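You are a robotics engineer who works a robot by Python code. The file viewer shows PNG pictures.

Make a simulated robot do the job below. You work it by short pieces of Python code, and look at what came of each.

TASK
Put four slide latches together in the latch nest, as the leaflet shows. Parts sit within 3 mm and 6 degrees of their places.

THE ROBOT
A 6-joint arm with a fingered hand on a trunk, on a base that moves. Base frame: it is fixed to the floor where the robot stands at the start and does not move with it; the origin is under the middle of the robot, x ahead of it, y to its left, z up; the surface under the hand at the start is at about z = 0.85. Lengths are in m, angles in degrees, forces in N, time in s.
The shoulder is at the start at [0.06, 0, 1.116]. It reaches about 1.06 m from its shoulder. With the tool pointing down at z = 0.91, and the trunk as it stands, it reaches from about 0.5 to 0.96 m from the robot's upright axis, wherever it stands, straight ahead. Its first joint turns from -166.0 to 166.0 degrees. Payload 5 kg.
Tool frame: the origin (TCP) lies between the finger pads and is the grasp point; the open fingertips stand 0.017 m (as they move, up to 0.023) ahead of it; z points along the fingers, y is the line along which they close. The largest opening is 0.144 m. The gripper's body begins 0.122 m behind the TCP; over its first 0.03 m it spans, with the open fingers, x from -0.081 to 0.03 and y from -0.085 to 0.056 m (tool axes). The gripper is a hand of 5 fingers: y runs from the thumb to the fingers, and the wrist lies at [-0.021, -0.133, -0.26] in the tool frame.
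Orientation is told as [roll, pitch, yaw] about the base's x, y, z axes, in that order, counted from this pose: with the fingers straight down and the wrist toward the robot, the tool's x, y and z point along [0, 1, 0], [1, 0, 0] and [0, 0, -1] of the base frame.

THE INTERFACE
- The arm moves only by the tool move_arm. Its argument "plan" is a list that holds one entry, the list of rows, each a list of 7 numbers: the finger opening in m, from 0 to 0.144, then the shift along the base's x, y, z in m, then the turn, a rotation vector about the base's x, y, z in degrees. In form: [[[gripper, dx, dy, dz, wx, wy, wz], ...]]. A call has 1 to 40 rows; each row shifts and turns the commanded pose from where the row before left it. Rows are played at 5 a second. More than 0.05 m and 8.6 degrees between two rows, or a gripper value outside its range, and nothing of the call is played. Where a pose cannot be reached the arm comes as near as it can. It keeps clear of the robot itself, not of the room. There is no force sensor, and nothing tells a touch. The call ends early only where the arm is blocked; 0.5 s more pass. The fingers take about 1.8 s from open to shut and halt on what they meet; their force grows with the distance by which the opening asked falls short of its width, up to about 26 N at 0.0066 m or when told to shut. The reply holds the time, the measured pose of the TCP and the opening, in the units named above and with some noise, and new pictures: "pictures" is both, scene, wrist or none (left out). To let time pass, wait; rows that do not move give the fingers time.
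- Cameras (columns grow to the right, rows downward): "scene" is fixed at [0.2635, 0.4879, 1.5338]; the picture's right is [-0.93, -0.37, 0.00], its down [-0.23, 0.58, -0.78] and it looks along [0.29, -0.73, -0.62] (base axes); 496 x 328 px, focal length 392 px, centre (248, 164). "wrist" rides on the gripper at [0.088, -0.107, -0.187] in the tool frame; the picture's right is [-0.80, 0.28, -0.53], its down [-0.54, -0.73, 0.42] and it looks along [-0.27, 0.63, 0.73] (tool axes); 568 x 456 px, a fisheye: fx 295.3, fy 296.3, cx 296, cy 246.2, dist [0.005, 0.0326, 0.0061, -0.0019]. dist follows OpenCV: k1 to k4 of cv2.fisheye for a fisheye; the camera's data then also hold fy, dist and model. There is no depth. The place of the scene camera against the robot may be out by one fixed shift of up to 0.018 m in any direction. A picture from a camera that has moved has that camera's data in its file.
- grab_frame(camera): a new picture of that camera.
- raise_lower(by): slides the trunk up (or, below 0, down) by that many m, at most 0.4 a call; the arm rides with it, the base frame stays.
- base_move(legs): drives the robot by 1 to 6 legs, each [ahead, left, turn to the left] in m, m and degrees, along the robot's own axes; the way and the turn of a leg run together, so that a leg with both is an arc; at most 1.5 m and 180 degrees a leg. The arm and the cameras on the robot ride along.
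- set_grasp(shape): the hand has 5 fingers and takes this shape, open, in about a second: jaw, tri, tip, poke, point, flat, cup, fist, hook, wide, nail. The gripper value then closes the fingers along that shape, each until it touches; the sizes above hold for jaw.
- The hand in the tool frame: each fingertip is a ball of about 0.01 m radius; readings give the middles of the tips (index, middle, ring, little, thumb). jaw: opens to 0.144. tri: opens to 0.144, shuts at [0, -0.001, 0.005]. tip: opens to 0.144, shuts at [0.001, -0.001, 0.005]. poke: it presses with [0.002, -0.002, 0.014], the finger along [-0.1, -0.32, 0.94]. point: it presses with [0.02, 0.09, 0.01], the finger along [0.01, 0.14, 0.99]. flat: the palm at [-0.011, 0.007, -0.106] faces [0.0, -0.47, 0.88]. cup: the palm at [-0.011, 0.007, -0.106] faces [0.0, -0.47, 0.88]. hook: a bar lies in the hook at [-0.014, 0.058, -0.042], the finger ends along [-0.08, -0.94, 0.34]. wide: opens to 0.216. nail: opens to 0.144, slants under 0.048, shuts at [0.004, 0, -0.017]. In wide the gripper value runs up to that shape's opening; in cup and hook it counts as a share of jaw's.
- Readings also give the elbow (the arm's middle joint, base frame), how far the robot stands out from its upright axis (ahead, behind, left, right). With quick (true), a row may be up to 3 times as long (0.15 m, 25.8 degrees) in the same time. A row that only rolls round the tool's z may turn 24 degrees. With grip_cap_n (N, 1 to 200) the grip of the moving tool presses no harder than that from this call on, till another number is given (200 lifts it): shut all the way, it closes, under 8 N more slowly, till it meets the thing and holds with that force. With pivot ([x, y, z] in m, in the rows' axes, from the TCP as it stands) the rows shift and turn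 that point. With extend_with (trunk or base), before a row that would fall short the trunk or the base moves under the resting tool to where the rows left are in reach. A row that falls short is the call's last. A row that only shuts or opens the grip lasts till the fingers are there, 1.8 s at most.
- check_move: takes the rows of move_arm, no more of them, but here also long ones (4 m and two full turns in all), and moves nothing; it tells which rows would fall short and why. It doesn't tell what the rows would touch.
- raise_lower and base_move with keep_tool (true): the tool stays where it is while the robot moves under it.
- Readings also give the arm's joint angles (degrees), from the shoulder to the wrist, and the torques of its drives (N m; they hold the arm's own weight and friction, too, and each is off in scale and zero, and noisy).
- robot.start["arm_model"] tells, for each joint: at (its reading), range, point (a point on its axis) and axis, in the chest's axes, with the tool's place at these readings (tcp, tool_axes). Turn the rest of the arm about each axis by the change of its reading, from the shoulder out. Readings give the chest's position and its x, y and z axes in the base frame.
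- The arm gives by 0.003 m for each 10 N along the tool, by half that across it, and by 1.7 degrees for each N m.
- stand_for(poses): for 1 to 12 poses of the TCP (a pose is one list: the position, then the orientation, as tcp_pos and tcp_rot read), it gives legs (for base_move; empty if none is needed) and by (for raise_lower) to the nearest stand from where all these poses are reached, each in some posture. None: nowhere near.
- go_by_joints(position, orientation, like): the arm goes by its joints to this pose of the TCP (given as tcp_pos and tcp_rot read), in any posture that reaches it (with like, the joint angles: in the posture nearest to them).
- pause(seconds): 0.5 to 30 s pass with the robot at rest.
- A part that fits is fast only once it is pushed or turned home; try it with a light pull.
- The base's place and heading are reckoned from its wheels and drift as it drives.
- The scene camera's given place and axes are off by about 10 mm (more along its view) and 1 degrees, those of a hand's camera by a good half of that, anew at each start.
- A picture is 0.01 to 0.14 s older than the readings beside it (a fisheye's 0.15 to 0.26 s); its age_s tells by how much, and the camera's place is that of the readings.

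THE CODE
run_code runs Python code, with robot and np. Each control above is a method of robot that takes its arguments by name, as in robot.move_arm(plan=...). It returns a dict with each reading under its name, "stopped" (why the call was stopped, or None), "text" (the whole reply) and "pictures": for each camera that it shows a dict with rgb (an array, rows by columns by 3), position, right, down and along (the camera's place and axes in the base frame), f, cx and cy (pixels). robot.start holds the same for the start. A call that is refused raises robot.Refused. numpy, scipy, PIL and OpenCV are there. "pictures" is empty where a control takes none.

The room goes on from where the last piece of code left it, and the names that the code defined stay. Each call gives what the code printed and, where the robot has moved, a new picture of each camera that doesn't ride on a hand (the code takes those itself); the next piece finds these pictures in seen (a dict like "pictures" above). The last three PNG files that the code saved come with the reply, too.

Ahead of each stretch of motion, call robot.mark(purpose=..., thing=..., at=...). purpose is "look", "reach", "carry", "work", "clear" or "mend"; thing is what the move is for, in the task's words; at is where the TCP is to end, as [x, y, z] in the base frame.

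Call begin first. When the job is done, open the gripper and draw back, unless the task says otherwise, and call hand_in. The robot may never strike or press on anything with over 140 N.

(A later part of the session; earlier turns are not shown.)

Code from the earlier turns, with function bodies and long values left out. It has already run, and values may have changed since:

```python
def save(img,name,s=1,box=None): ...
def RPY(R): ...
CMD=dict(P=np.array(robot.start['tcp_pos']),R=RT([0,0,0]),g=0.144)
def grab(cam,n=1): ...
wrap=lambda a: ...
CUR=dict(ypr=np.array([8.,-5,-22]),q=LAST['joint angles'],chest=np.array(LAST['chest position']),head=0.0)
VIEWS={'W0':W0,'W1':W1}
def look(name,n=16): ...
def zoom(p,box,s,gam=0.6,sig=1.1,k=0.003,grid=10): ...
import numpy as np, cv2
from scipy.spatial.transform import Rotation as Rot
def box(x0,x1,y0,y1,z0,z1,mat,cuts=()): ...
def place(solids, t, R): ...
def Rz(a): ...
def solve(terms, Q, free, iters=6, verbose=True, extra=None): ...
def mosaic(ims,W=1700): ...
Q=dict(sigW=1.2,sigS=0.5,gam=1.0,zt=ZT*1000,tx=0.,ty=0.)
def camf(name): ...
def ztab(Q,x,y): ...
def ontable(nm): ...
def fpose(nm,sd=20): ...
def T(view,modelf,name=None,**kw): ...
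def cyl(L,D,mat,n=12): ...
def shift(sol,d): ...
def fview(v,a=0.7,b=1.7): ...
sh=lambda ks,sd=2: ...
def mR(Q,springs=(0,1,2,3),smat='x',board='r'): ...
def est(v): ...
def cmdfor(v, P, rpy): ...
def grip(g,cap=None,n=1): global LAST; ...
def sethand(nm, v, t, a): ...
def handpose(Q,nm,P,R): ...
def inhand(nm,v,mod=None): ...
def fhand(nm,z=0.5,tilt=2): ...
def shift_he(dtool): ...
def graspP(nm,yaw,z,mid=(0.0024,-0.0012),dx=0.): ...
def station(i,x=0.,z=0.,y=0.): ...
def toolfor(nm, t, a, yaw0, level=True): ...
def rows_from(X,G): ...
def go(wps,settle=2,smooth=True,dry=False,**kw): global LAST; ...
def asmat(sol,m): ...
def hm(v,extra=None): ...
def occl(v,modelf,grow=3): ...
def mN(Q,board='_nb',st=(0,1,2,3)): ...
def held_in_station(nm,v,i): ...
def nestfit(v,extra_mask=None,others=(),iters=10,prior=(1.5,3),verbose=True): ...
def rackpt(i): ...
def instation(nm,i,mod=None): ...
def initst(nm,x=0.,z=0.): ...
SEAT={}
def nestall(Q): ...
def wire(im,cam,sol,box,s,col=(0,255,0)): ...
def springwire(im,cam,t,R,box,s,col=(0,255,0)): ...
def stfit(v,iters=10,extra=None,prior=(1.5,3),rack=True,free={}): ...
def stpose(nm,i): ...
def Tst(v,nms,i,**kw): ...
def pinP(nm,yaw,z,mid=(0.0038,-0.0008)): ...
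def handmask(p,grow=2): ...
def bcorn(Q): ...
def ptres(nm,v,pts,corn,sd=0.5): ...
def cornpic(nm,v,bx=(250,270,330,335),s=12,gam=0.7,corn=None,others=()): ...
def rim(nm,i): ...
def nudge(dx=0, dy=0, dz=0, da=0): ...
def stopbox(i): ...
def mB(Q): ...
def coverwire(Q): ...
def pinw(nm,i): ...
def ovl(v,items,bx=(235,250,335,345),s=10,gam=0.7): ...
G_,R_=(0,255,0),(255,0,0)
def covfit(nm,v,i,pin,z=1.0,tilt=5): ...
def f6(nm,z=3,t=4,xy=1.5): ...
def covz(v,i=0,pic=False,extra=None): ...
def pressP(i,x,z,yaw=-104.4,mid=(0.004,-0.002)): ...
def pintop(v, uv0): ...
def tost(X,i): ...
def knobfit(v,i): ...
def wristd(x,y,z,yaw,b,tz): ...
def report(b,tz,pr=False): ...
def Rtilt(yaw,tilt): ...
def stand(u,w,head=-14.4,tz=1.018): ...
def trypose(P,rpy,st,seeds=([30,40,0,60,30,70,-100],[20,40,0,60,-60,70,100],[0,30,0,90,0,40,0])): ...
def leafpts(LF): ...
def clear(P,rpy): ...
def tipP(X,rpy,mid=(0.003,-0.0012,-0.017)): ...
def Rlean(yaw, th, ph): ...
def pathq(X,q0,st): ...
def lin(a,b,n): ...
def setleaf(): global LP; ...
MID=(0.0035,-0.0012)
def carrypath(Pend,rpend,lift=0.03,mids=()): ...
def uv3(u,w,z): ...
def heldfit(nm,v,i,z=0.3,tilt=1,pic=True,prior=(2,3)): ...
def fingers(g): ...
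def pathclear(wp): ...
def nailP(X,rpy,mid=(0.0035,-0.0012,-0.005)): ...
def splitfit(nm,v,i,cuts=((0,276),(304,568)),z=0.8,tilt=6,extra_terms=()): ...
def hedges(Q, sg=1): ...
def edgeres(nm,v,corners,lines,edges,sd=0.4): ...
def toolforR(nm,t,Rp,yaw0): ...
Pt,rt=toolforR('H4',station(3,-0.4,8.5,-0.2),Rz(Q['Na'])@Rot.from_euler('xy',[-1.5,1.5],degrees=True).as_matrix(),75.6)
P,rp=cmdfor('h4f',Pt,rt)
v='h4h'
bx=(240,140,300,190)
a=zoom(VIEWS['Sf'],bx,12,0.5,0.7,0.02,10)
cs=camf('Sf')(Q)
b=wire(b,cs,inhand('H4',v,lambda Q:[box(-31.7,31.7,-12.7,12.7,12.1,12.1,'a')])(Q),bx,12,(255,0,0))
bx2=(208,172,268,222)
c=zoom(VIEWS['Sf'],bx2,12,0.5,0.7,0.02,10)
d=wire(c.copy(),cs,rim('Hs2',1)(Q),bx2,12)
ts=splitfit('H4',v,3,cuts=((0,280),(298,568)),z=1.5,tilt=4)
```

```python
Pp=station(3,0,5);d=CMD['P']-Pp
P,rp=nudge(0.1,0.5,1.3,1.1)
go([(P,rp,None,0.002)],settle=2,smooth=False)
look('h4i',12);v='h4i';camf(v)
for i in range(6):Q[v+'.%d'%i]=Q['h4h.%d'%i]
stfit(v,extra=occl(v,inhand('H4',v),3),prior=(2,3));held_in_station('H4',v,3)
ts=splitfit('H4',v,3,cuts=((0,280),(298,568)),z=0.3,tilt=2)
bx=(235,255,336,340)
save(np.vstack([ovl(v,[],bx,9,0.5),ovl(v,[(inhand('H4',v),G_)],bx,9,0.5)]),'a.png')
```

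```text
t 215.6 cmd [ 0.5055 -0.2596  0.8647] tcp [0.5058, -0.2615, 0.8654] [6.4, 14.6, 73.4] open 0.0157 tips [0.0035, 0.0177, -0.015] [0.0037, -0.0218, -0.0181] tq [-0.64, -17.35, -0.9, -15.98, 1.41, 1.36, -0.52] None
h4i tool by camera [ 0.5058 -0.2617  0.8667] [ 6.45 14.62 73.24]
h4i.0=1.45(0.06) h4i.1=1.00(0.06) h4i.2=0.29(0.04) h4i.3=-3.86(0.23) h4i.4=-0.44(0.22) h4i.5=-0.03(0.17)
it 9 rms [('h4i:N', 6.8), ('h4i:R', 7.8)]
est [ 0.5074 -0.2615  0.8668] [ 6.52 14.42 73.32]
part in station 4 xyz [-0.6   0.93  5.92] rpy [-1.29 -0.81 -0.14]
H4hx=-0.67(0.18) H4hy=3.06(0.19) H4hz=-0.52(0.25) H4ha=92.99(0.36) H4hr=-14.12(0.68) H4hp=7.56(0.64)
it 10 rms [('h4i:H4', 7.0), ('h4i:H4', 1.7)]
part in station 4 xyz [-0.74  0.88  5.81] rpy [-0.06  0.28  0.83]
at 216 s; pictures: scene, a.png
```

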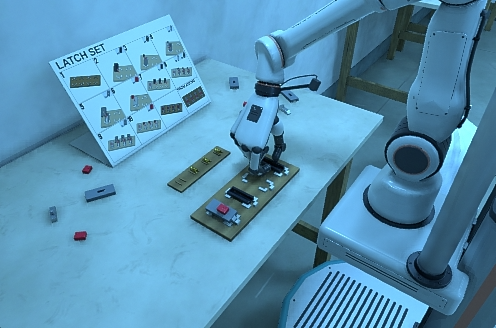

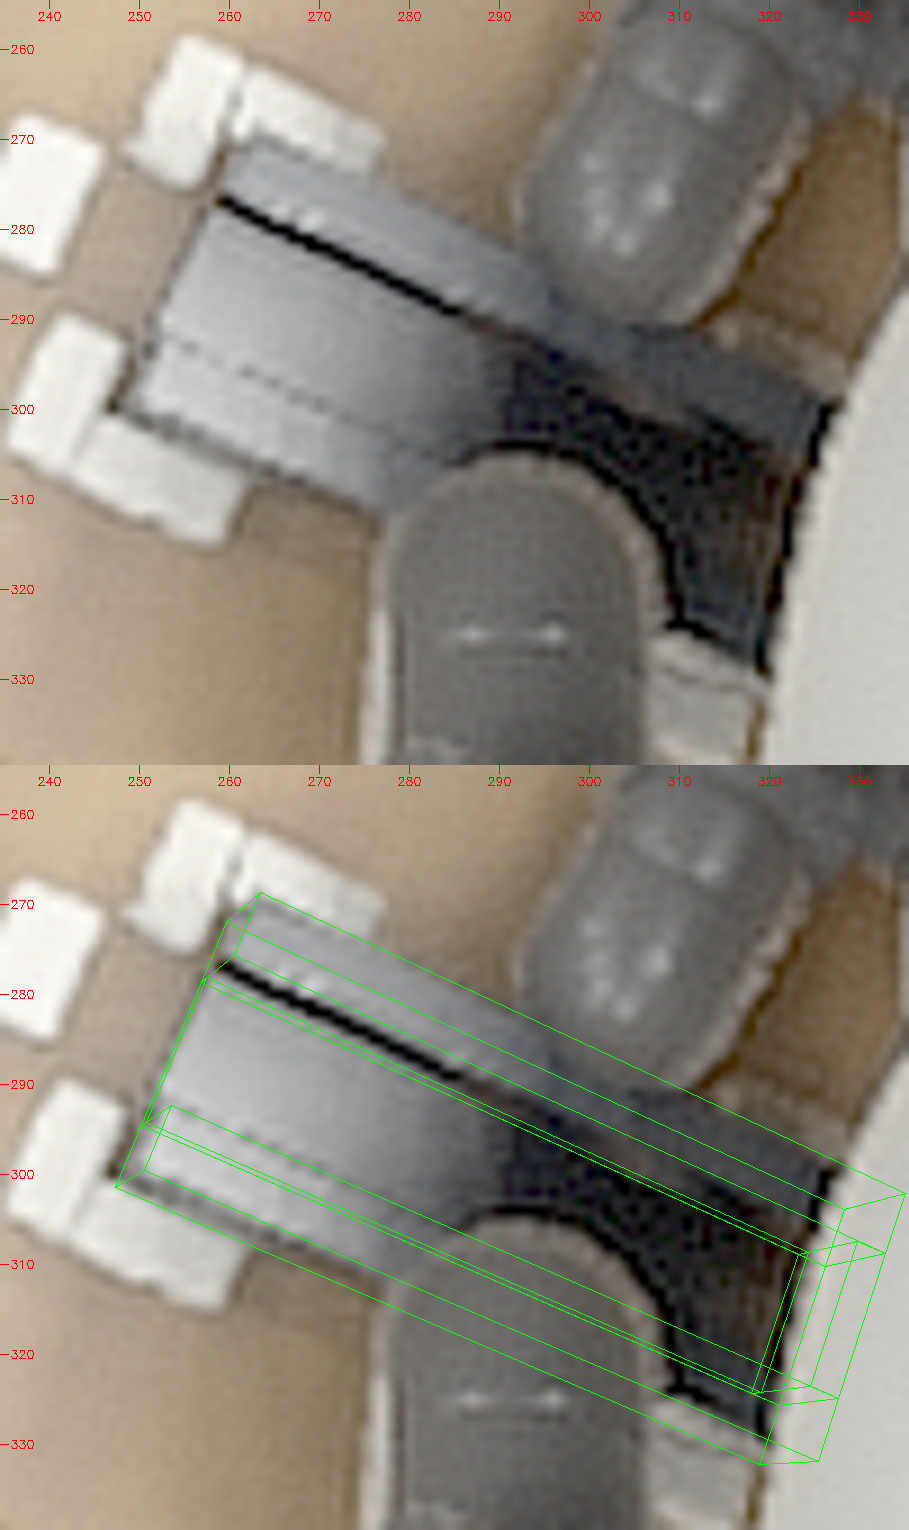

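```python
go([(*nudge(0.1,-0.5,-0.6),None,0.002),(*nudge(0.1,-0.7,-2.0),None,0.0008),(*nudge(0.1,-0.7,-3.6),None,0.001)],settle=2,smooth=False)
look('h4j',12);v='h4j';camf(v)
for i in range(6):Q[v+'.%d'%i]=Q['h4i.%d'%i]
stfit(v,extra=occl(v,inhand('H4',v),3),prior=(2,3));held_in_station('H4',v,3)
ts=splitfit('H4',v,3,cuts=((0,280),(298,568)),z=0.3,tilt=2)
save(np.vstack([ovl(v,[],bx,9,0.5),ovl(v,[(inhand('H4',v),G_)],bx,9,0.5)]),'a.png')
```

```text
t 217.1 cmd [ 0.5056 -0.2589  0.8611] tcp [0.5058, -0.2604, 0.8627] [6.4, 14.6, 73.4] open 0.0156 tips [0.0035, 0.0177, -0.015] [0.0041, -0.0225, -0.017] tq [-1.41, -16.01, -0.24, -15.95, 1.44, 1.21, -0.58] None
h4j tool by camera [ 0.5058 -0.2592  0.8619] [ 6.38 14.64 73.45]
h4j.0=1.68(0.07) h4j.1=1.54(0.07) h4j.2=-0.70(0.05) h4j.3=-2.33(0.25) h4j.4=-2.32(0.26) h4j.5=-2.32(0.18)
it 10 rms [('h4j:N', 6.9), ('h4j:R', 8.0)]
est [ 0.5078 -0.2601  0.8629] [ 6.38 14.43 73.34]
part in station 4 xyz [-0.79 -0.53  1.85] rpy [-0.04  0.42  0.89]
H4hx=-0.51(0.21) H4hy=3.44(0.12) H4hz=-0.61(0.24) H4ha=92.21(0.29) H4hr=-15.05(0.63) H4hp=7.38(0.49)
it 20 rms [('h4j:H4', 6.0), ('h4j:H4', 2.2)]
part in station 4 xyz [-0.4  -0.69  1.76] rpy [-0.87  0.43  0.1 ]
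at 217 s; pictures: scene, a.png
```

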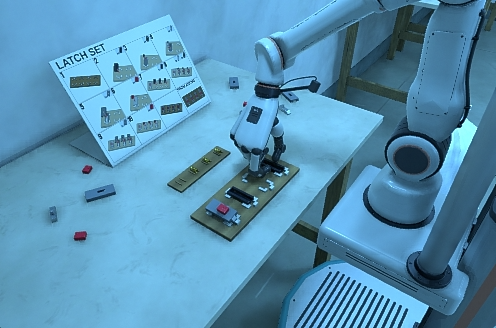

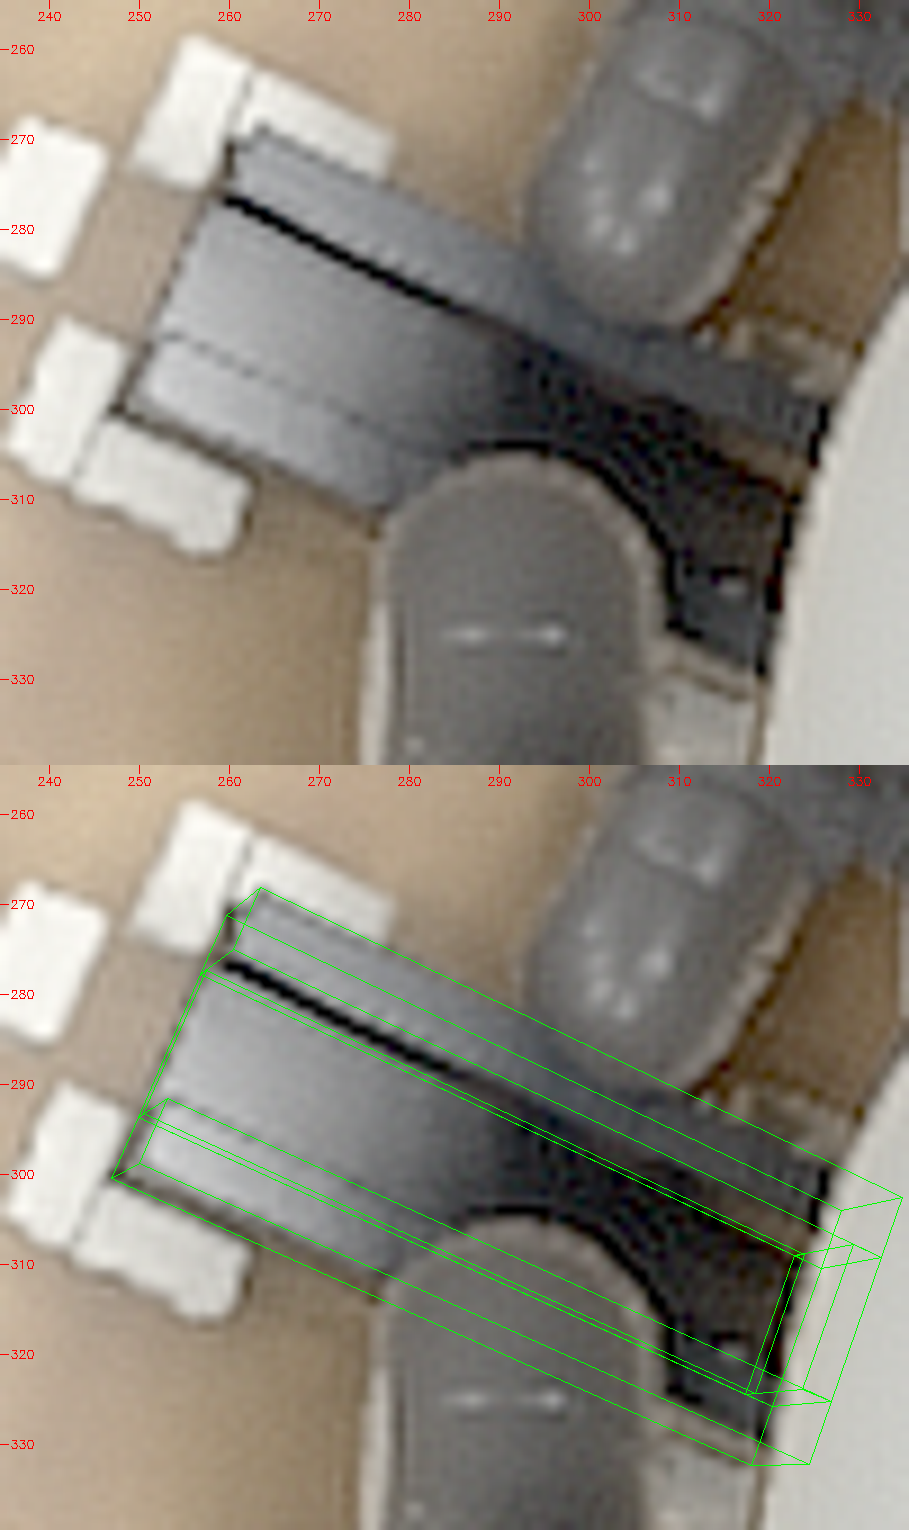

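```python
go([(*nudge(0,0.1,-0.8),None,0.002)],settle=0,smooth=False)
robot.mark(purpose='clear',thing='housing for latch 4',at=[float(x) for x in CMD['P']+[0,0,0.03]])
grip(0.032)
P0=CMD['P'].copy();r0=CUR['ypr'].copy()
go([(P0+[0,0,0.014],r0,None,0.007),(P0+[0.004,-0.002,0.03],r0+[-2,-5,-4],None,0.016)],settle=1)
look('h4k',12);v='h4k';camf(v)
initst('Hs4');SEAT['Hs4']=3
stfit(v,prior=(2,3))
t=Tst(v,['Hs4'],3);solve([t],Q,f6('Hs4',2,3),iters=12)
save(mosaic([ovl(v,[],(195,250,335,370),5,0.55),ovl(v,[(instation('Hs4',3),G_)],(195,250,335,370),5,0.55)],1400),'a.png')
```

```text
t 217.4 cmd [ 0.5056 -0.259   0.8603] tcp [0.5057, -0.2604, 0.8626] [6.4, 14.6, 73.4] open 0.0157 tips [0.0035, 0.0177, -0.015] [0.0041, -0.0225, -0.017] tq [-0.77, -16.41, -0.11, -14.78, 1.43, 1.28, -0.49] None
t 218.9 tcp [0.5041, -0.2597, 0.8628] [6.4, 14.5, 73.4] open 0.0361 tips [0.0031, 0.0286, -0.0177] [0.0025, -0.0282, -0.0174] tq [-0.96, -15.99, -0.2, -15.69, 1.65, 1.24, -0.57]
t 220.5 cmd [ 0.5096 -0.261   0.8903] tcp [0.508, -0.2608, 0.891] [4.6, 9.6, 69.5] open 0.0334 tips [0.0029, 0.0262, -0.0161] [0.0027, -0.0278, -0.0169] tq [-1.57, -14.92, -0.93, -17.36, 1.7, 1.65, -0.5] None
h4k tool by camera [ 0.5093 -0.2627  0.8912] [ 4.66  9.63 69.44]
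h4k.0=1.50(0.14) h4k.1=-0.13(0.11) h4k.2=-0.42(0.08) h4k.3=-2.13(0.39) h4k.4=1.89(0.50) h4k.5=-0.19(0.31)
it 10 rms [('h4k:N', 7.3), ('h4k:R', 13.4)]
est [ 0.51   -0.2622  0.8921] [ 4.79  9.58 69.54]
Hs4x=-0.38(0.17) Hs4y=-0.10(0.21) Hs4z=-0.65(0.41) Hs4a=-0.27(0.31) Hs4r=-0.56(0.94) Hs4p=-0.93(0.71)
it 12 rms [('h4k:st', 7.2)]
at 221 s; pictures: scene, a.png
```

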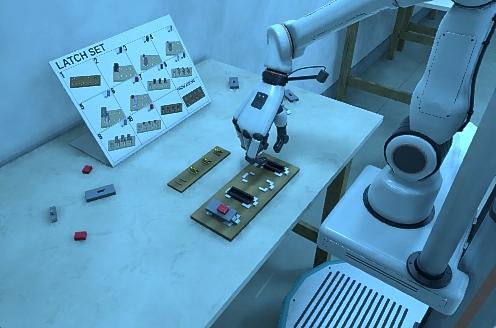

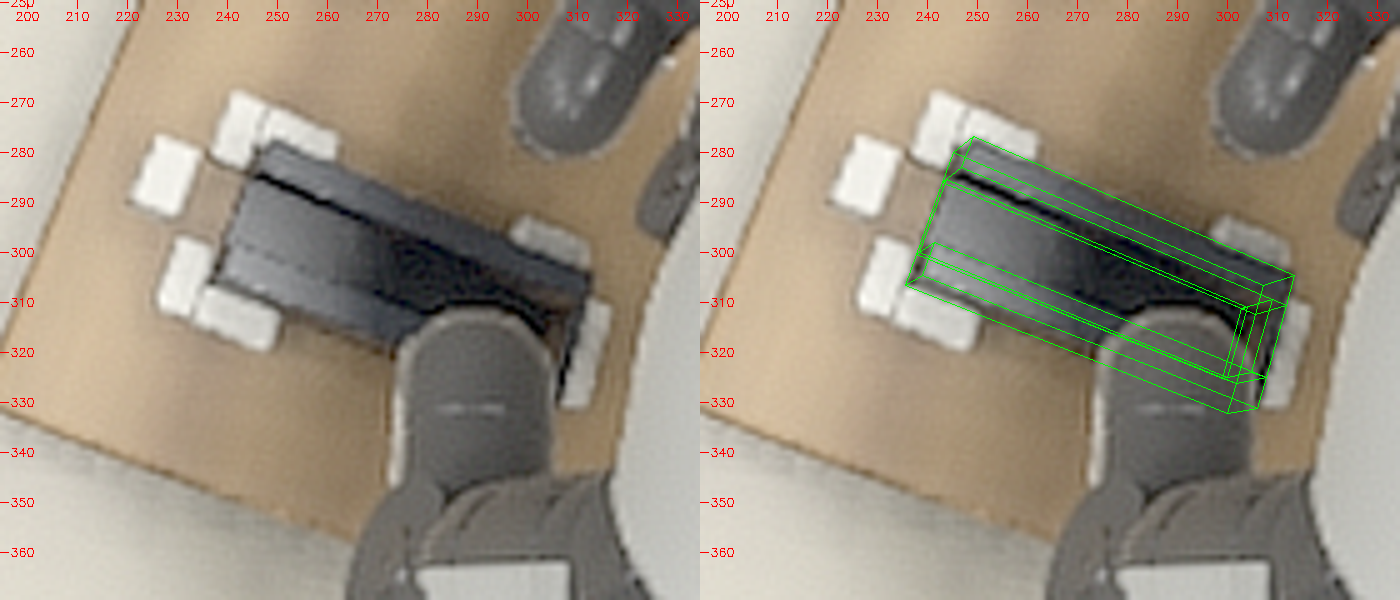

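```python
for k in 'yzarp':Q['Hs4'+k]=0.
Q['Hs4x']=-0.4
yaw=Q['H3a']+90;Pg=graspP('H3',yaw,0.8465,MID)+[0.003,-0.001,-0.001]
robot.mark(purpose='reach',thing='housing for latch 3',at=[float(x) for x in Pg])
wp=[(np.array([0.61,-0.45,0.91]),[0,3,28],0.040,0.04),(Pg+[0,0.02,0.045],[0,0,yaw+3],None,0.04),(Pg+[0,0,0.026],[0,0,yaw],None,0.015)]
go(wp,dry=True)
go(wp,settle=3)
look('h3a',12);v='h3a';camf(v)
ts=[T(v,ontable(n),n,margin=4) for n in ('H3','C4','K1','B1','B2')]
solve(ts,Q,fview(v,2,2.5),iters=12);print(est(v)[0],RPY(est(v)[1]))
solve(ts[:1],Q,fpose('H3',3),iters=10)
save(ovl(v,[(ontable(n),G_) for n in('H3','C4','K1','B1','B2','C3')],(40,100,390,450),4),'a.png')
```

```text
rows 19 err 0.0 max step [5. 3. 0. 3. 2. 4. 8.] min [  -0.   -7.    0.  101.   13.   30. -119.] max [ 34.  23.   0. 132.  31.  70. -61.] end [ 34.  23.   0. 101.  28.  30. -61.]
t 225.4 cmd [ 0.661  -0.7041  0.8715] tcp [0.6583, -0.7046, 0.8715] [0.0, -0.4, -23.8] open 0.0366 tips [0.0027, 0.0299, -0.0165] [0.0032, -0.0305, -0.0165] tq [-2.17, -28.72, -0.27, -19.66, 1.02, -0.51, -0.46] None
h3a tool by camera [ 0.6578 -0.704   0.8729] [  0.11  -0.36 -23.74]
h3a.0=-0.53(0.11) h3a.1=-2.51(0.10) h3a.2=0.63(0.05) h3a.3=2.44(0.37) h3a.4=-1.15(0.46) h3a.5=6.10(0.31)
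it 12 rms [('h3a:H3', 2.1), ('h3a:C4', 4.9), ('h3a:K1', 5.3), ('h3a:B1', 10.8), ('h3a:B2', 19.1)]
[ 0.65980561 -0.703849    0.8734021 ] [ -0.19287602  -0.19402221 -23.59117773]
H3x=658.24(0.04) H3y=-699.36(0.05) H3a=-113.54(0.08)
it 1 rms [('h3a:H3', 2.1)]
at 225 s; pictures: scene, a.png
```

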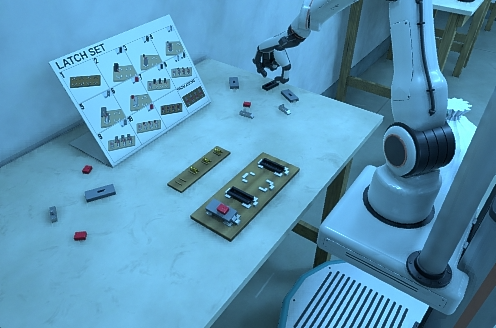

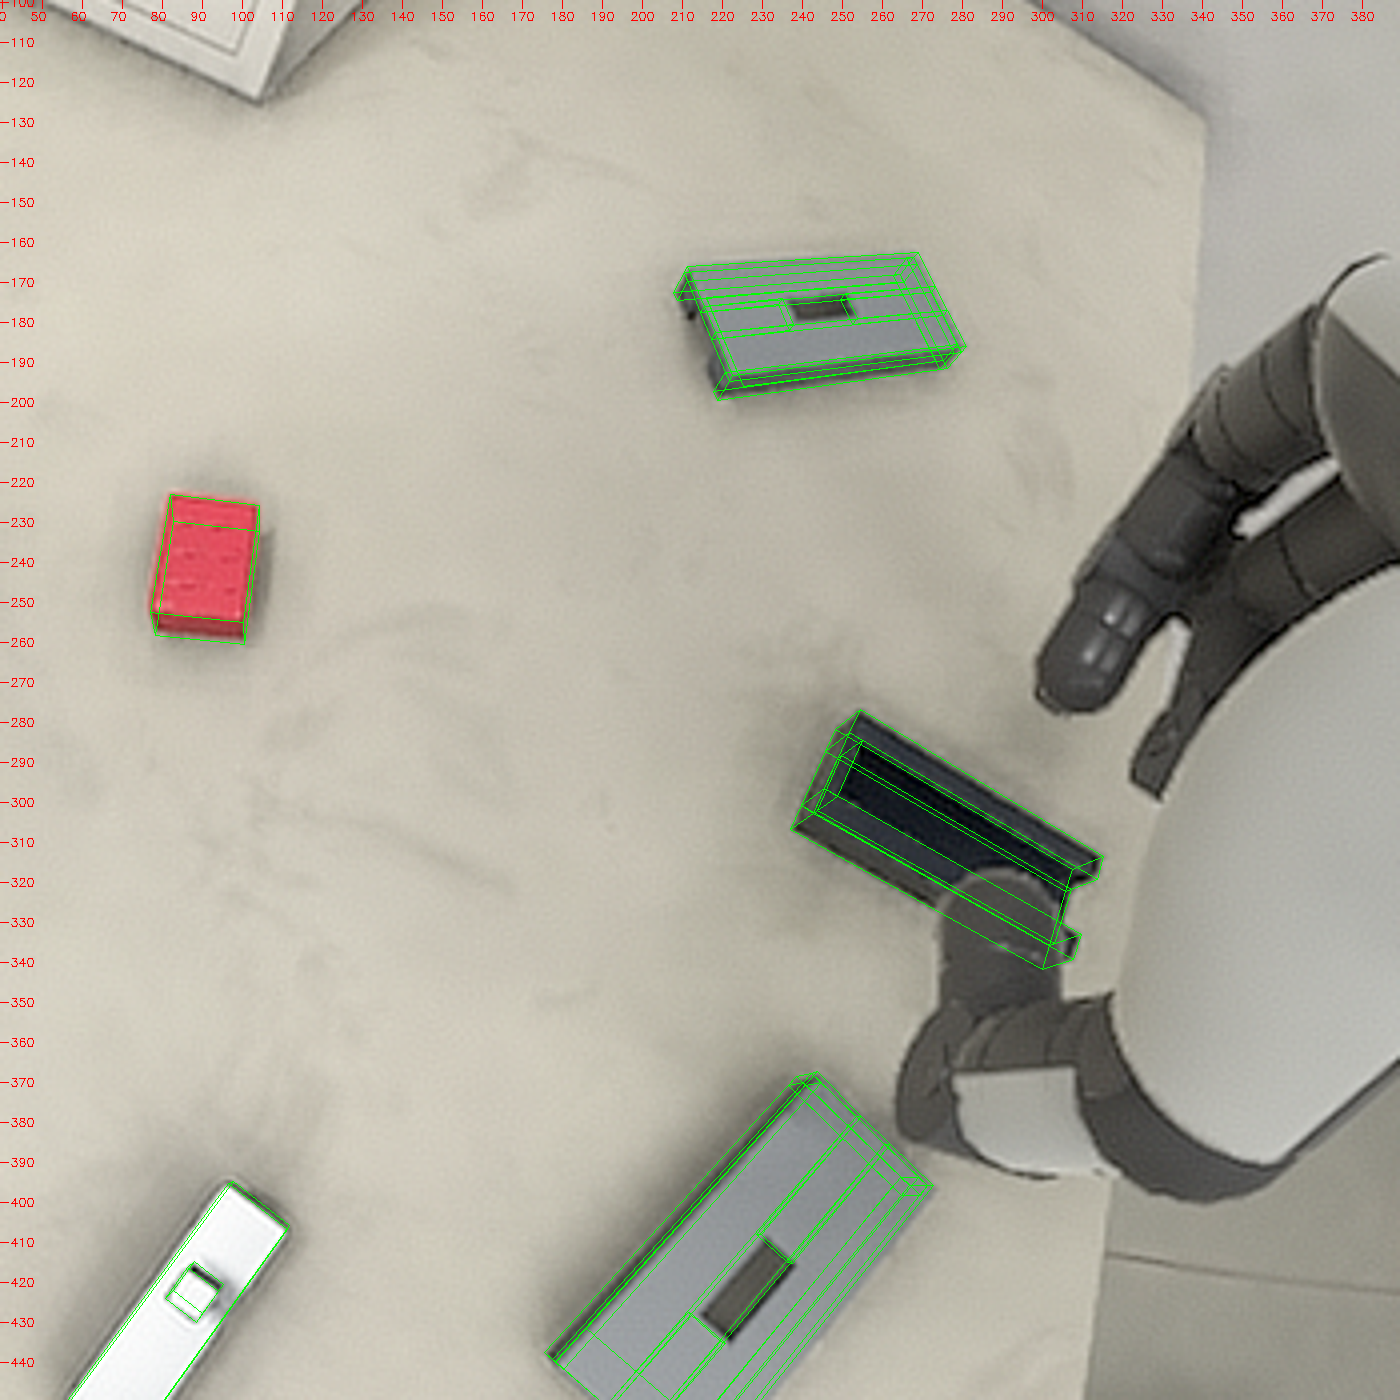

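```python
def descend_grip(nm,v,Pg,rg,cap,v2,others=()):
    P,rp=cmdfor(v,Pg,rg)
    if np.abs(rp-CUR['ypr']).max()<0.7: rp=CUR['ypr'].copy()
    go([(P+[0,0,0.012],rp,None,0.012),(P,rp,None,0.006)],settle=1)
    grip(0,cap)
    look(v2,12);camf(v2)
    for i in range(6):Q[v2+'.%d'%i]=Q[v+'.%d'%i]
    if others:
        ts=[T(v2,ontable(n),n,margin=4) for n in others];solve(ts,Q,fview(v2,2,2.5),iters=10)
    print('est',np.round(est(v2)[0],4),np.round(RPY(est(v2)[1]),2),'wanted',np.round(Pg,4))
yaw=Q['H3a']+90
descend_grip('H3','h3a',graspP('H3',yaw,0.8463,MID),[0,0,yaw],8,'h3b',('C4','K1','B1','B2'))
v='h3b';sethand('H3',v,[Q['H3x'],Q['H3y'],850],Q['H3a']);print([round(Q['H3h'+k],2) for k in 'xyzrpa'])
t=T(v,inhand('H3',v),'H3',margin=4);solve([t],Q,fhand('H3',0.3,1),iters=12)
save(t.pic(5),'a.png')
OFFA=np.array([0.001,-0.001,-0.002])
Pe,re=toolfor('H3',station(2,0,12),Q['Na'],-104.4);Pe=Pe+OFFA
wp=carrypath(Pe,re,0.032,[(np.array([0.63,-0.45,0.91]),[0,0,-70])]);wp[-2]=(Pe+[0.003,-0.008,0.022],re,None,0.04);go(wp,dry=True)
```

```text
t 226.9 cmd [ 0.6591 -0.7033  0.8444] tcp [0.6577, -0.7031, 0.8446] [0.1, -0.2, -24.0] open 0.0366 tips [0.0027, 0.0299, -0.0165] [0.0032, -0.0305, -0.0165] tq [-1.61, -28.74, -0.53, -18.43, 0.83, -0.31, -0.54] None
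t 228.4 tcp [0.6569, -0.7027, 0.8464] [0.1, -0.2, -24.0] open 0.0211 tips [0.0049, 0.0205, -0.0159] [0.0033, -0.0231, -0.0183] tq [-0.9, -29.72, -0.78, -18.05, 0.98, -0.4, -0.5]
h3b tool by camera [ 0.6572 -0.7026  0.845 ] [  0.25  -0.07 -24.  ]
h3b.0=-1.28(0.12) h3b.1=-0.38(0.15) h3b.2=-0.68(0.06) h3b.3=-2.08(0.50) h3b.4=-3.81(0.55) h3b.5=2.45(0.49)
it 10 rms [('h3b:C4', 4.5), ('h3b:K1', 5.1), ('h3b:B1', 9.5), ('h3b:B2', 16.7)]
est [ 0.6577 -0.7018  0.8457] [  0.04  -0.24 -23.93] wanted [ 0.6579 -0.7031  0.8463]
[-0.49, 2.5, 4.33, -0.24, -0.04, -89.61]
H3hx=-1.59(0.20) H3hy=3.91(0.14) H3hz=4.09(0.27) H3ha=-89.85(0.32) H3hr=-0.72(0.67) H3hp=-0.07(0.52)
it 12 rms [('h3b:H3', 1.9)]
rows 30 err 0.0 max step [ 7.  3.  0.  3. 11. 10. 15.] min [-45.  -2.   0. 102. -64.  19. -65.] max [ 34.  25.   0. 129.  33.  97. 119.] end [-45.   7.   0. 124. -54.  95. 119.]
at 228 s; pictures: scene, a.png
```

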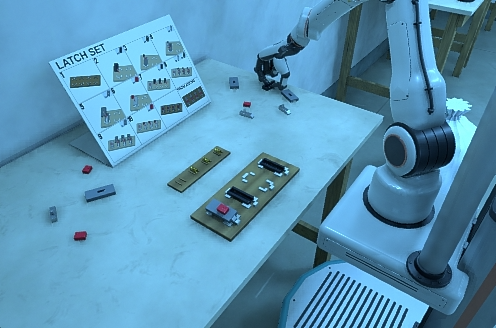

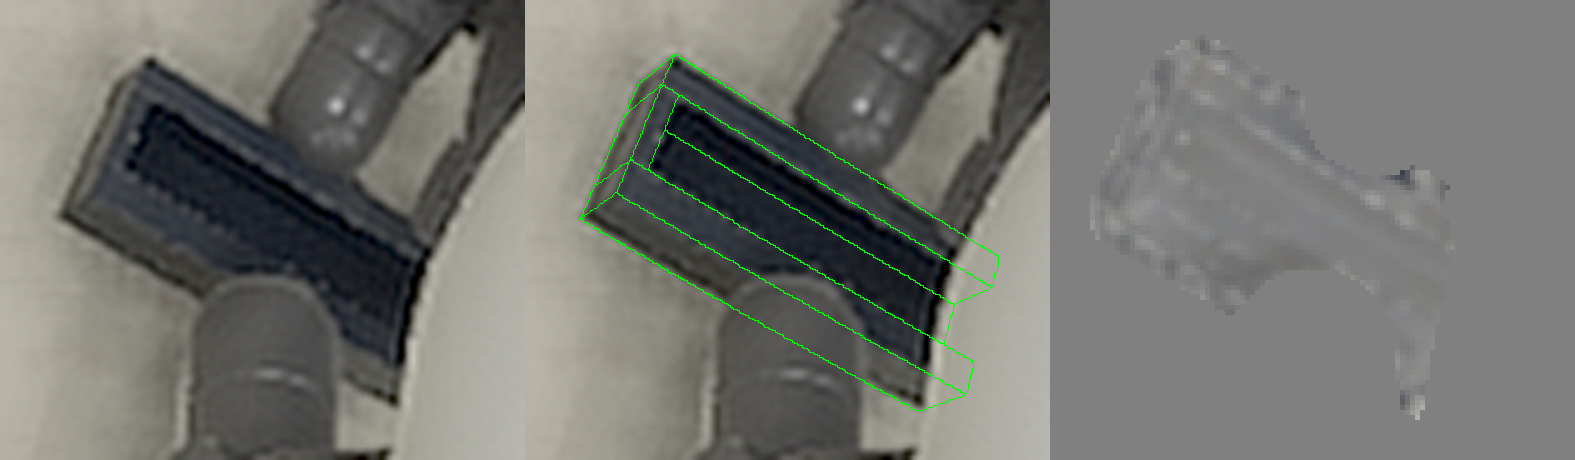

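```python
robot.mark(purpose='carry',thing='housing for latch 3',at=[float(x) for x in Pe-[0,0,0.012]])
go(wp,settle=3)
look('h3c',12);v='h3c'
heldfit('H3',v,2)
```

```text
t 235.4 cmd [ 0.518  -0.194   0.8669] tcp [0.5149, -0.194, 0.8672] [0.1, -0.8, -104.9] open 0.0198 tips [0.004, 0.0196, -0.0164] [0.0033, -0.0231, -0.0183] tq [-1.21, -19.15, -0.76, -13.92, -1.15, 1.27, -0.56] None
h3c tool by camera [ 0.5173 -0.1929  0.8673] [   0.25   -0.79 -104.98]
h3c.0=-0.73(0.06) h3c.1=-1.70(0.05) h3c.2=-0.61(0.04) h3c.3=-0.78(0.20) h3c.4=-5.90(0.25) h3c.5=2.28(0.18)
it 10 rms [('h3c:N', 4.2), ('h3c:R', 6.9)]
est [ 0.5175 -0.1942  0.8689] [-7.00e-02 -9.70e-01 -1.05e+02]
H3hx=-3.23(0.26) H3hy=4.60(0.17) H3hz=4.11(0.29) H3ha=-87.43(0.39) H3hr=-0.83(0.79) H3hp=0.74(0.52)
it 12 rms [('h3c:H3', 6.1)]
part in station 3 xyz [-1.57 -0.57 11.96] rpy [0.14 0.63 1.96]
at 235 s; pictures: scene, a.png
```

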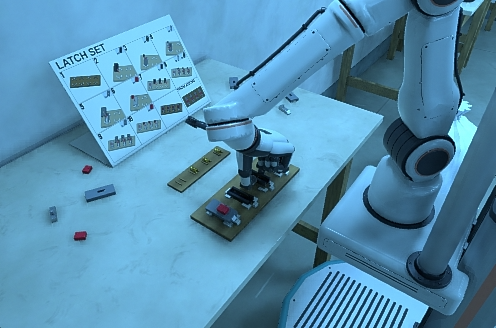

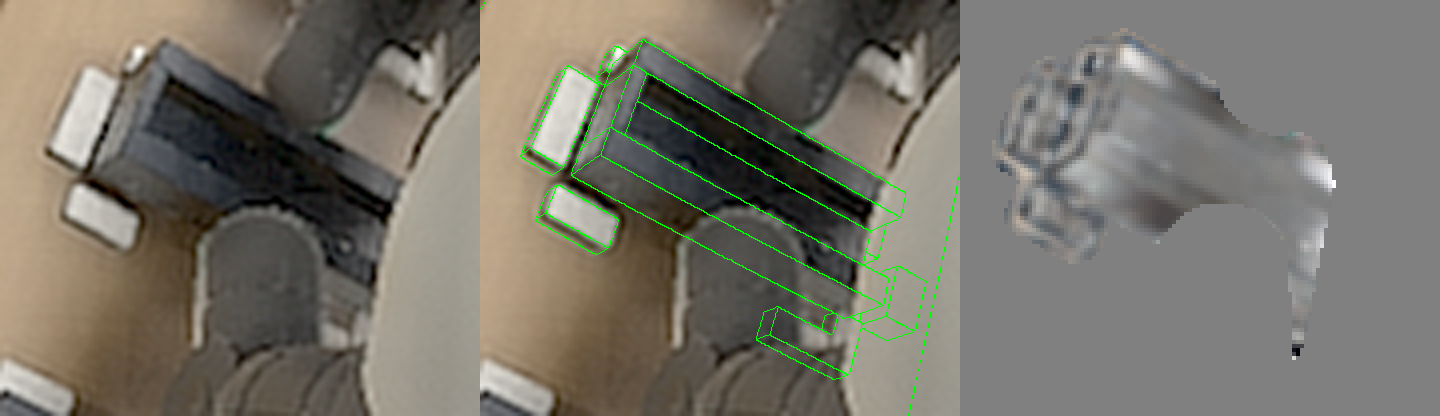

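```python
v='h3c';ts=splitfit('H3',v,2,cuts=((0,285),(300,568)),z=0.3,tilt=1.5)
bx=(240,255,336,340)
save(mosaic([ovl('h3b',[],bx,7,0.5),ovl(v,[],bx,7,0.5),ovl('h3b',[(inhand('H3','h3b'),G_)],bx,7,0.5),ovl(v,[(inhand('H3',v),G_)],bx,7,0.5)],1400),'a.png')
```

```text
H3hx=-3.06(0.24) H3hy=4.31(0.15) H3hz=4.18(0.28) H3ha=-89.04(0.32) H3hr=-0.81(0.90) H3hp=-0.64(0.50)
it 20 rms [('h3c:H3', 3.9), ('h3c:H3', 3.8)]
part in station 3 xyz [-1.28 -0.41 12.04] rpy [ 0.17 -0.72  0.33]
at 235 s; pictures: a.png
```

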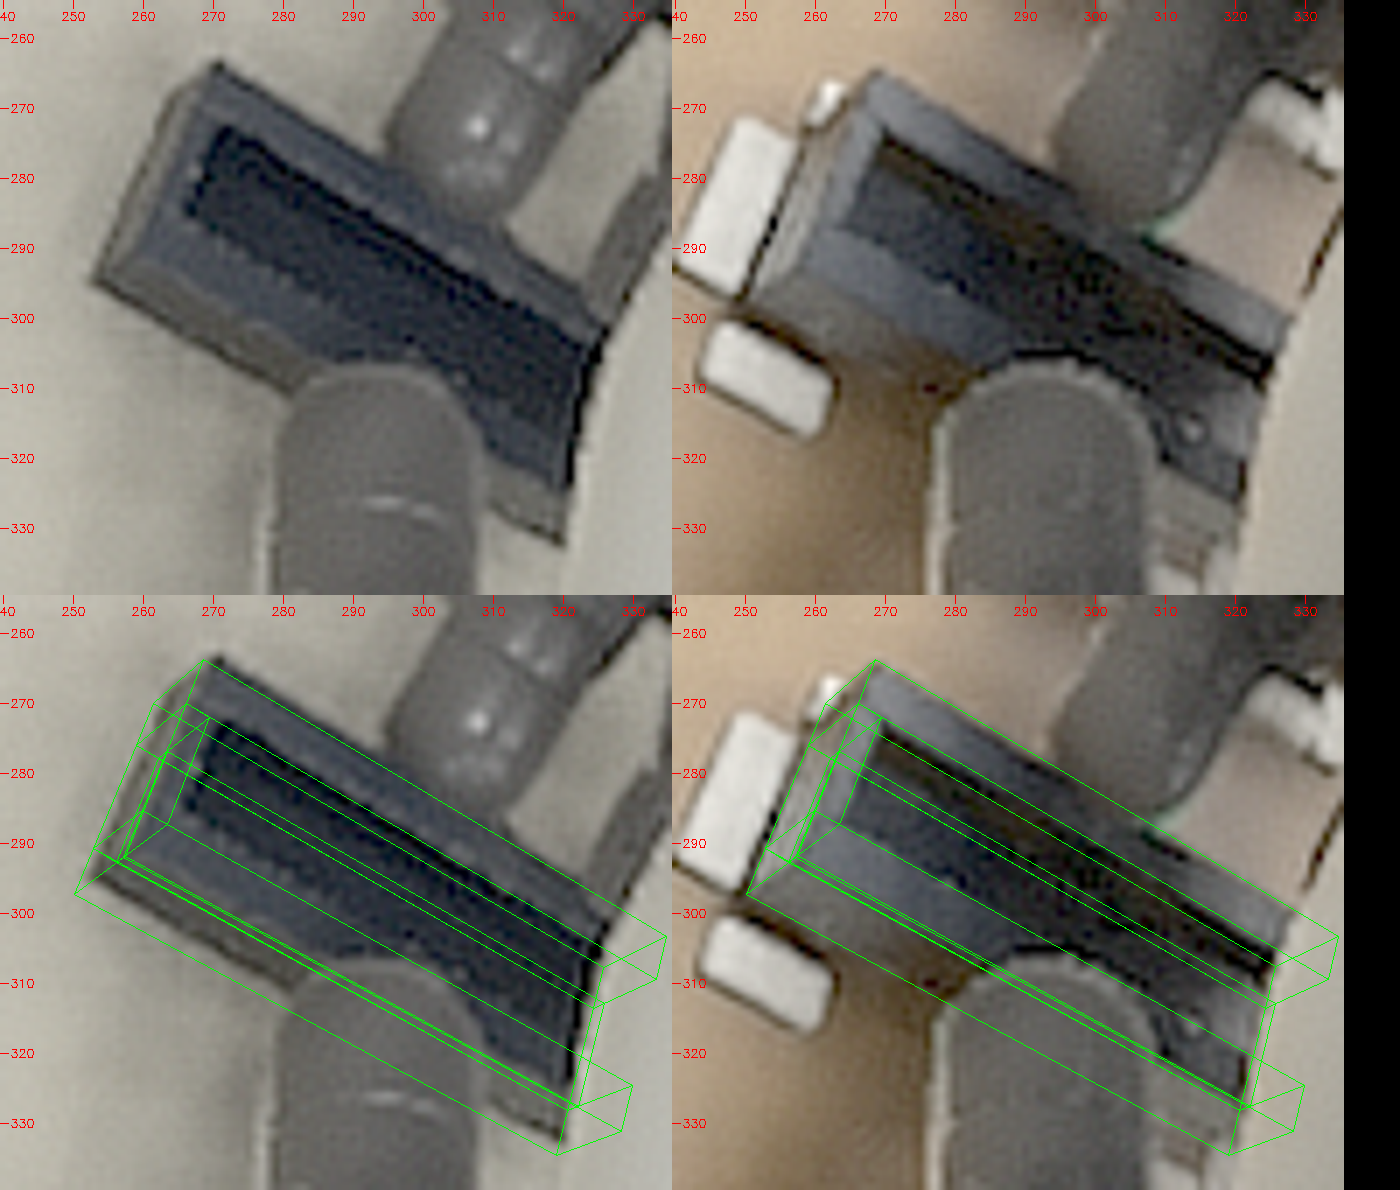

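```python
def physfit(nm,v,i,hx,hy,cuts=((0,285),(300,568)),mod=None,sx=0.3,sy=0.5,sz=2,sa=2,sr=1.5,sp=4,ex=None):
    def f(Q): return inhand(nm,v,mod)(Q)+place(mN(Q,'_nb',(i,)),np.array([Q['Nx'],Q['Ny'],850])*1e-3,Rz(Q['Na']))
    ts=[]
    for a,b in cuts:
        mk=handmask(VIEWS[v],2);mk[:,:a]=True;mk[:,b:]=True
        if ex is not None:mk|=ex
        ts.append(T(v,f,nm,mask=mk,margin=3))
    F={nm+'hx':(.3,hx,sx),nm+'hy':(.3,hy,sy),nm+'hz':(.3,None,sz),nm+'ha':(.7,None,sa),nm+'hr':(1.5,None,sr),nm+'hp':(.7,None,sp)}
    solve(ts,Q,F,iters=25);held_in_station(nm,v,i);return ts
Q['H3hx']=-2.0;Q['H3hy']=3.7;Q['H3hz']=2.5
ts=physfit('H3','h3c',2,-2.0,3.7)
save(ovl('h3c',[(inhand('H3','h3c'),G_)],bx,12,0.5),'a.png')
```

```text
H3hx=-2.32(0.24) H3hy=3.94(0.16) H3hz=3.34(0.39) H3ha=-89.19(0.33) H3hr=0.19(0.93) H3hp=-1.01(0.54)
it 7 rms [('h3c:H3', 4.0), ('h3c:H3', 3.8)]
part in station 3 xyz [-0.91  0.34 11.21] rpy [ 1.16 -1.09  0.17]
at 235 s; pictures: a.png
```

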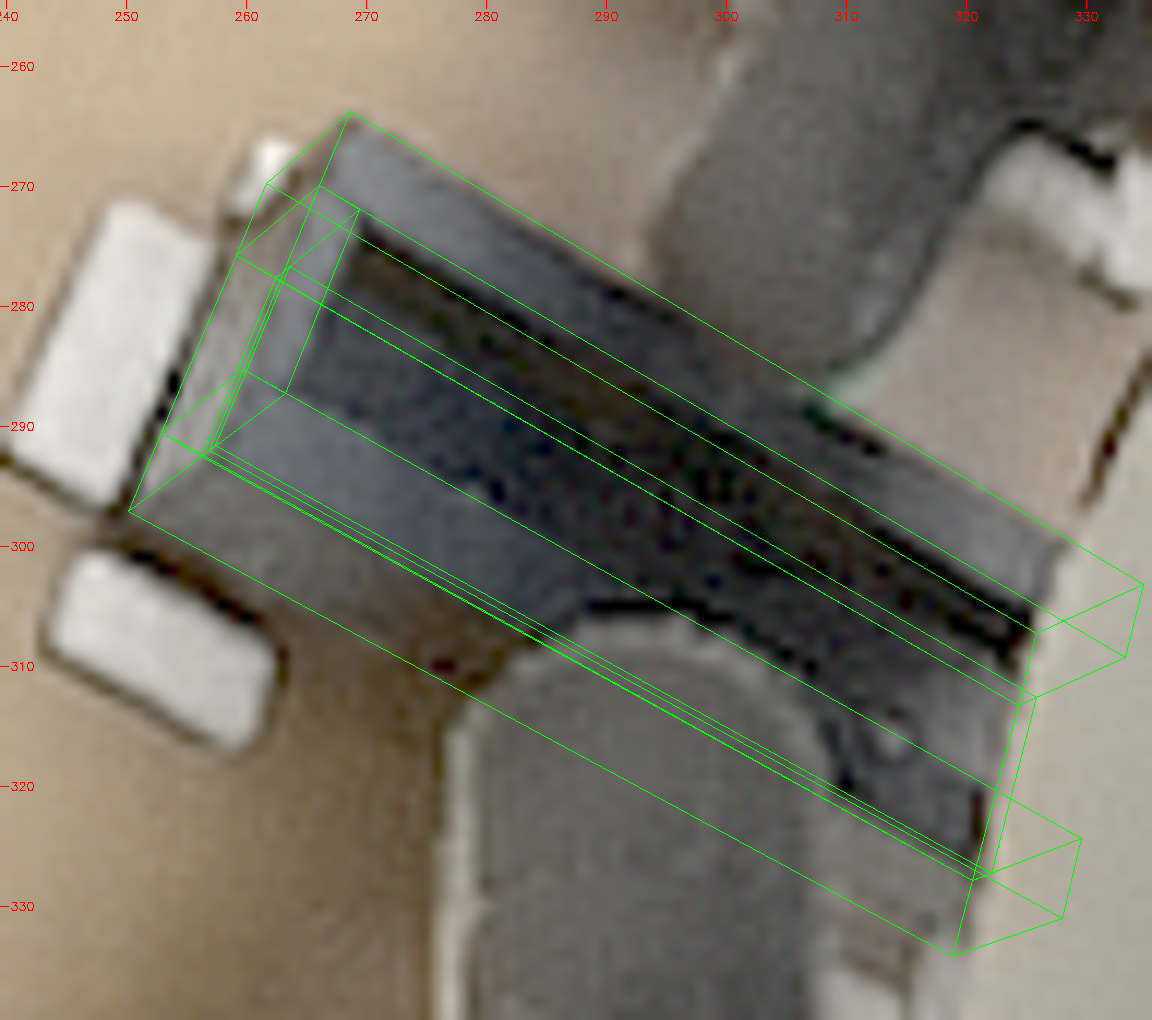

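```python
go([(*nudge(0.4,-0.1,-4.8),None,0.003)],settle=2)
def hstep(nm,v,vp,i,hx,hy,pic=True,**kw):
    look(v,12);camf(v)
    for j in range(6):Q[v+'.%d'%j]=Q[vp+'.%d'%j]
    stfit(v,extra=occl(v,inhand(nm,v),3),prior=(2,3));held_in_station(nm,v,i)
    ts=physfit(nm,v,i,hx,hy,**kw)
    if pic:save(np.vstack([ovl(v,[],(235,255,336,340),8,0.5),ovl(v,[(inhand(nm,v),G_)],(235,255,336,340),8,0.5)]),'a.png')
hstep('H3','h3d','h3c',2,-2.2,3.9,sz=0.7)
```

```text
t 236.7 cmd [ 0.5176 -0.1938  0.8621] tcp [0.5155, -0.194, 0.8635] [0.1, -0.8, -104.9] open 0.0198 tips [0.004, 0.0196, -0.0164] [0.0033, -0.0231, -0.0183] tq [-0.76, -19.26, -0.94, -14.78, -1.14, 1.34, -0.42] None
h3d tool by camera [ 0.5166 -0.1935  0.8626] [   0.22   -0.7  -104.98]
h3d.0=-1.71(0.05) h3d.1=-2.75(0.05) h3d.2=-0.76(0.04) h3d.3=-1.46(0.21) h3d.4=-6.35(0.23) h3d.5=1.76(0.17)
it 10 rms [('h3d:N', 3.9), ('h3d:R', 6.9)]
est [ 0.5181 -0.1957  0.8643] [-8.0000e-02 -9.4000e-01 -1.0501e+02]
part in station 3 xyz [-1.86  1.62  6.61] rpy [ 1.13 -1.11  0.16]
H3hx=-2.34(0.23) H3hy=4.03(0.12) H3hz=3.65(0.33) H3ha=-89.41(0.33) H3hr=0.68(0.80) H3hp=-0.37(0.50)
it 12 rms [('h3d:H3', 2.9), ('h3d:H3', 3.4)]
part in station 3 xyz [-1.95  1.6   6.93] rpy [ 1.61 -0.46 -0.05]
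at 237 s; pictures: scene, a.png
```

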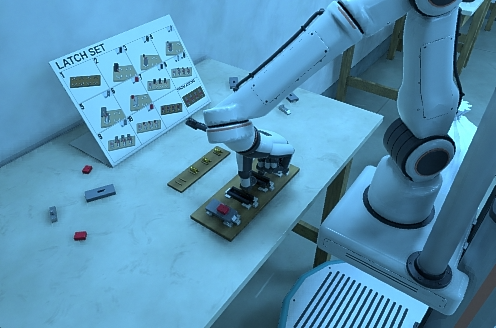

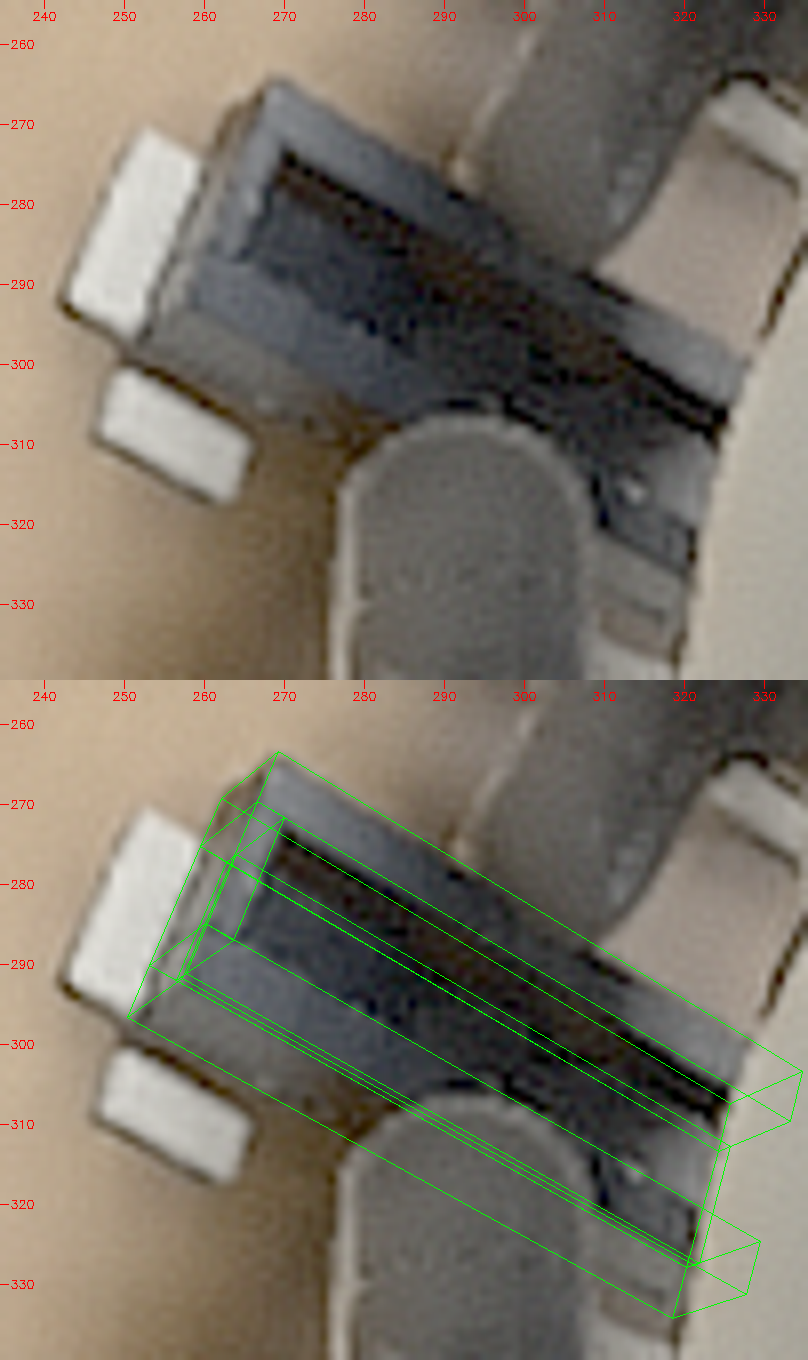

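```python
go([(*nudge(1.5,-1.3,-0.6),None,0.002)],settle=2,smooth=False)
hstep('H3','h3e','h3d',2,-2.2,3.9,sz=0.3,sp=1,sr=0.7)
```

```text
t 237.7 cmd [ 0.5165 -0.1922  0.8615] tcp [0.5143, -0.1933, 0.8621] [0.1, -0.8, -104.9] open 0.0199 tips [0.004, 0.0196, -0.0164] [0.0033, -0.0231, -0.0183] tq [-1.96, -18.01, -0.81, -14.59, -1.15, 1.34, -0.48] None
h3e tool by camera [ 0.5155 -0.1926  0.8625] [   0.17   -0.79 -104.92]
h3e.0=-1.82(0.06) h3e.1=-2.75(0.05) h3e.2=-0.81(0.04) h3e.3=-0.82(0.22) h3e.4=-5.19(0.25) h3e.5=0.17(0.19)
it 6 rms [('h3e:N', 3.8), ('h3e:R', 6.8)]
est [ 0.5173 -0.1946  0.864 ] [-4.0000e-02 -9.8000e-01 -1.0502e+02]
part in station 3 xyz [-0.92  0.77  6.62] rpy [ 1.66 -0.42 -0.06]
H3hx=-2.24(0.17) H3hy=4.51(0.11) H3hz=3.76(0.24) H3ha=-88.76(0.36) H3hr=1.03(0.60) H3hp=0.80(0.43)
it 10 rms [('h3e:H3', 3.4), ('h3e:H3', 2.7)]
part in station 3 xyz [-1.39  0.87  6.73] rpy [2.01 0.74 0.61]
at 238 s; pictures: scene, a.png
```

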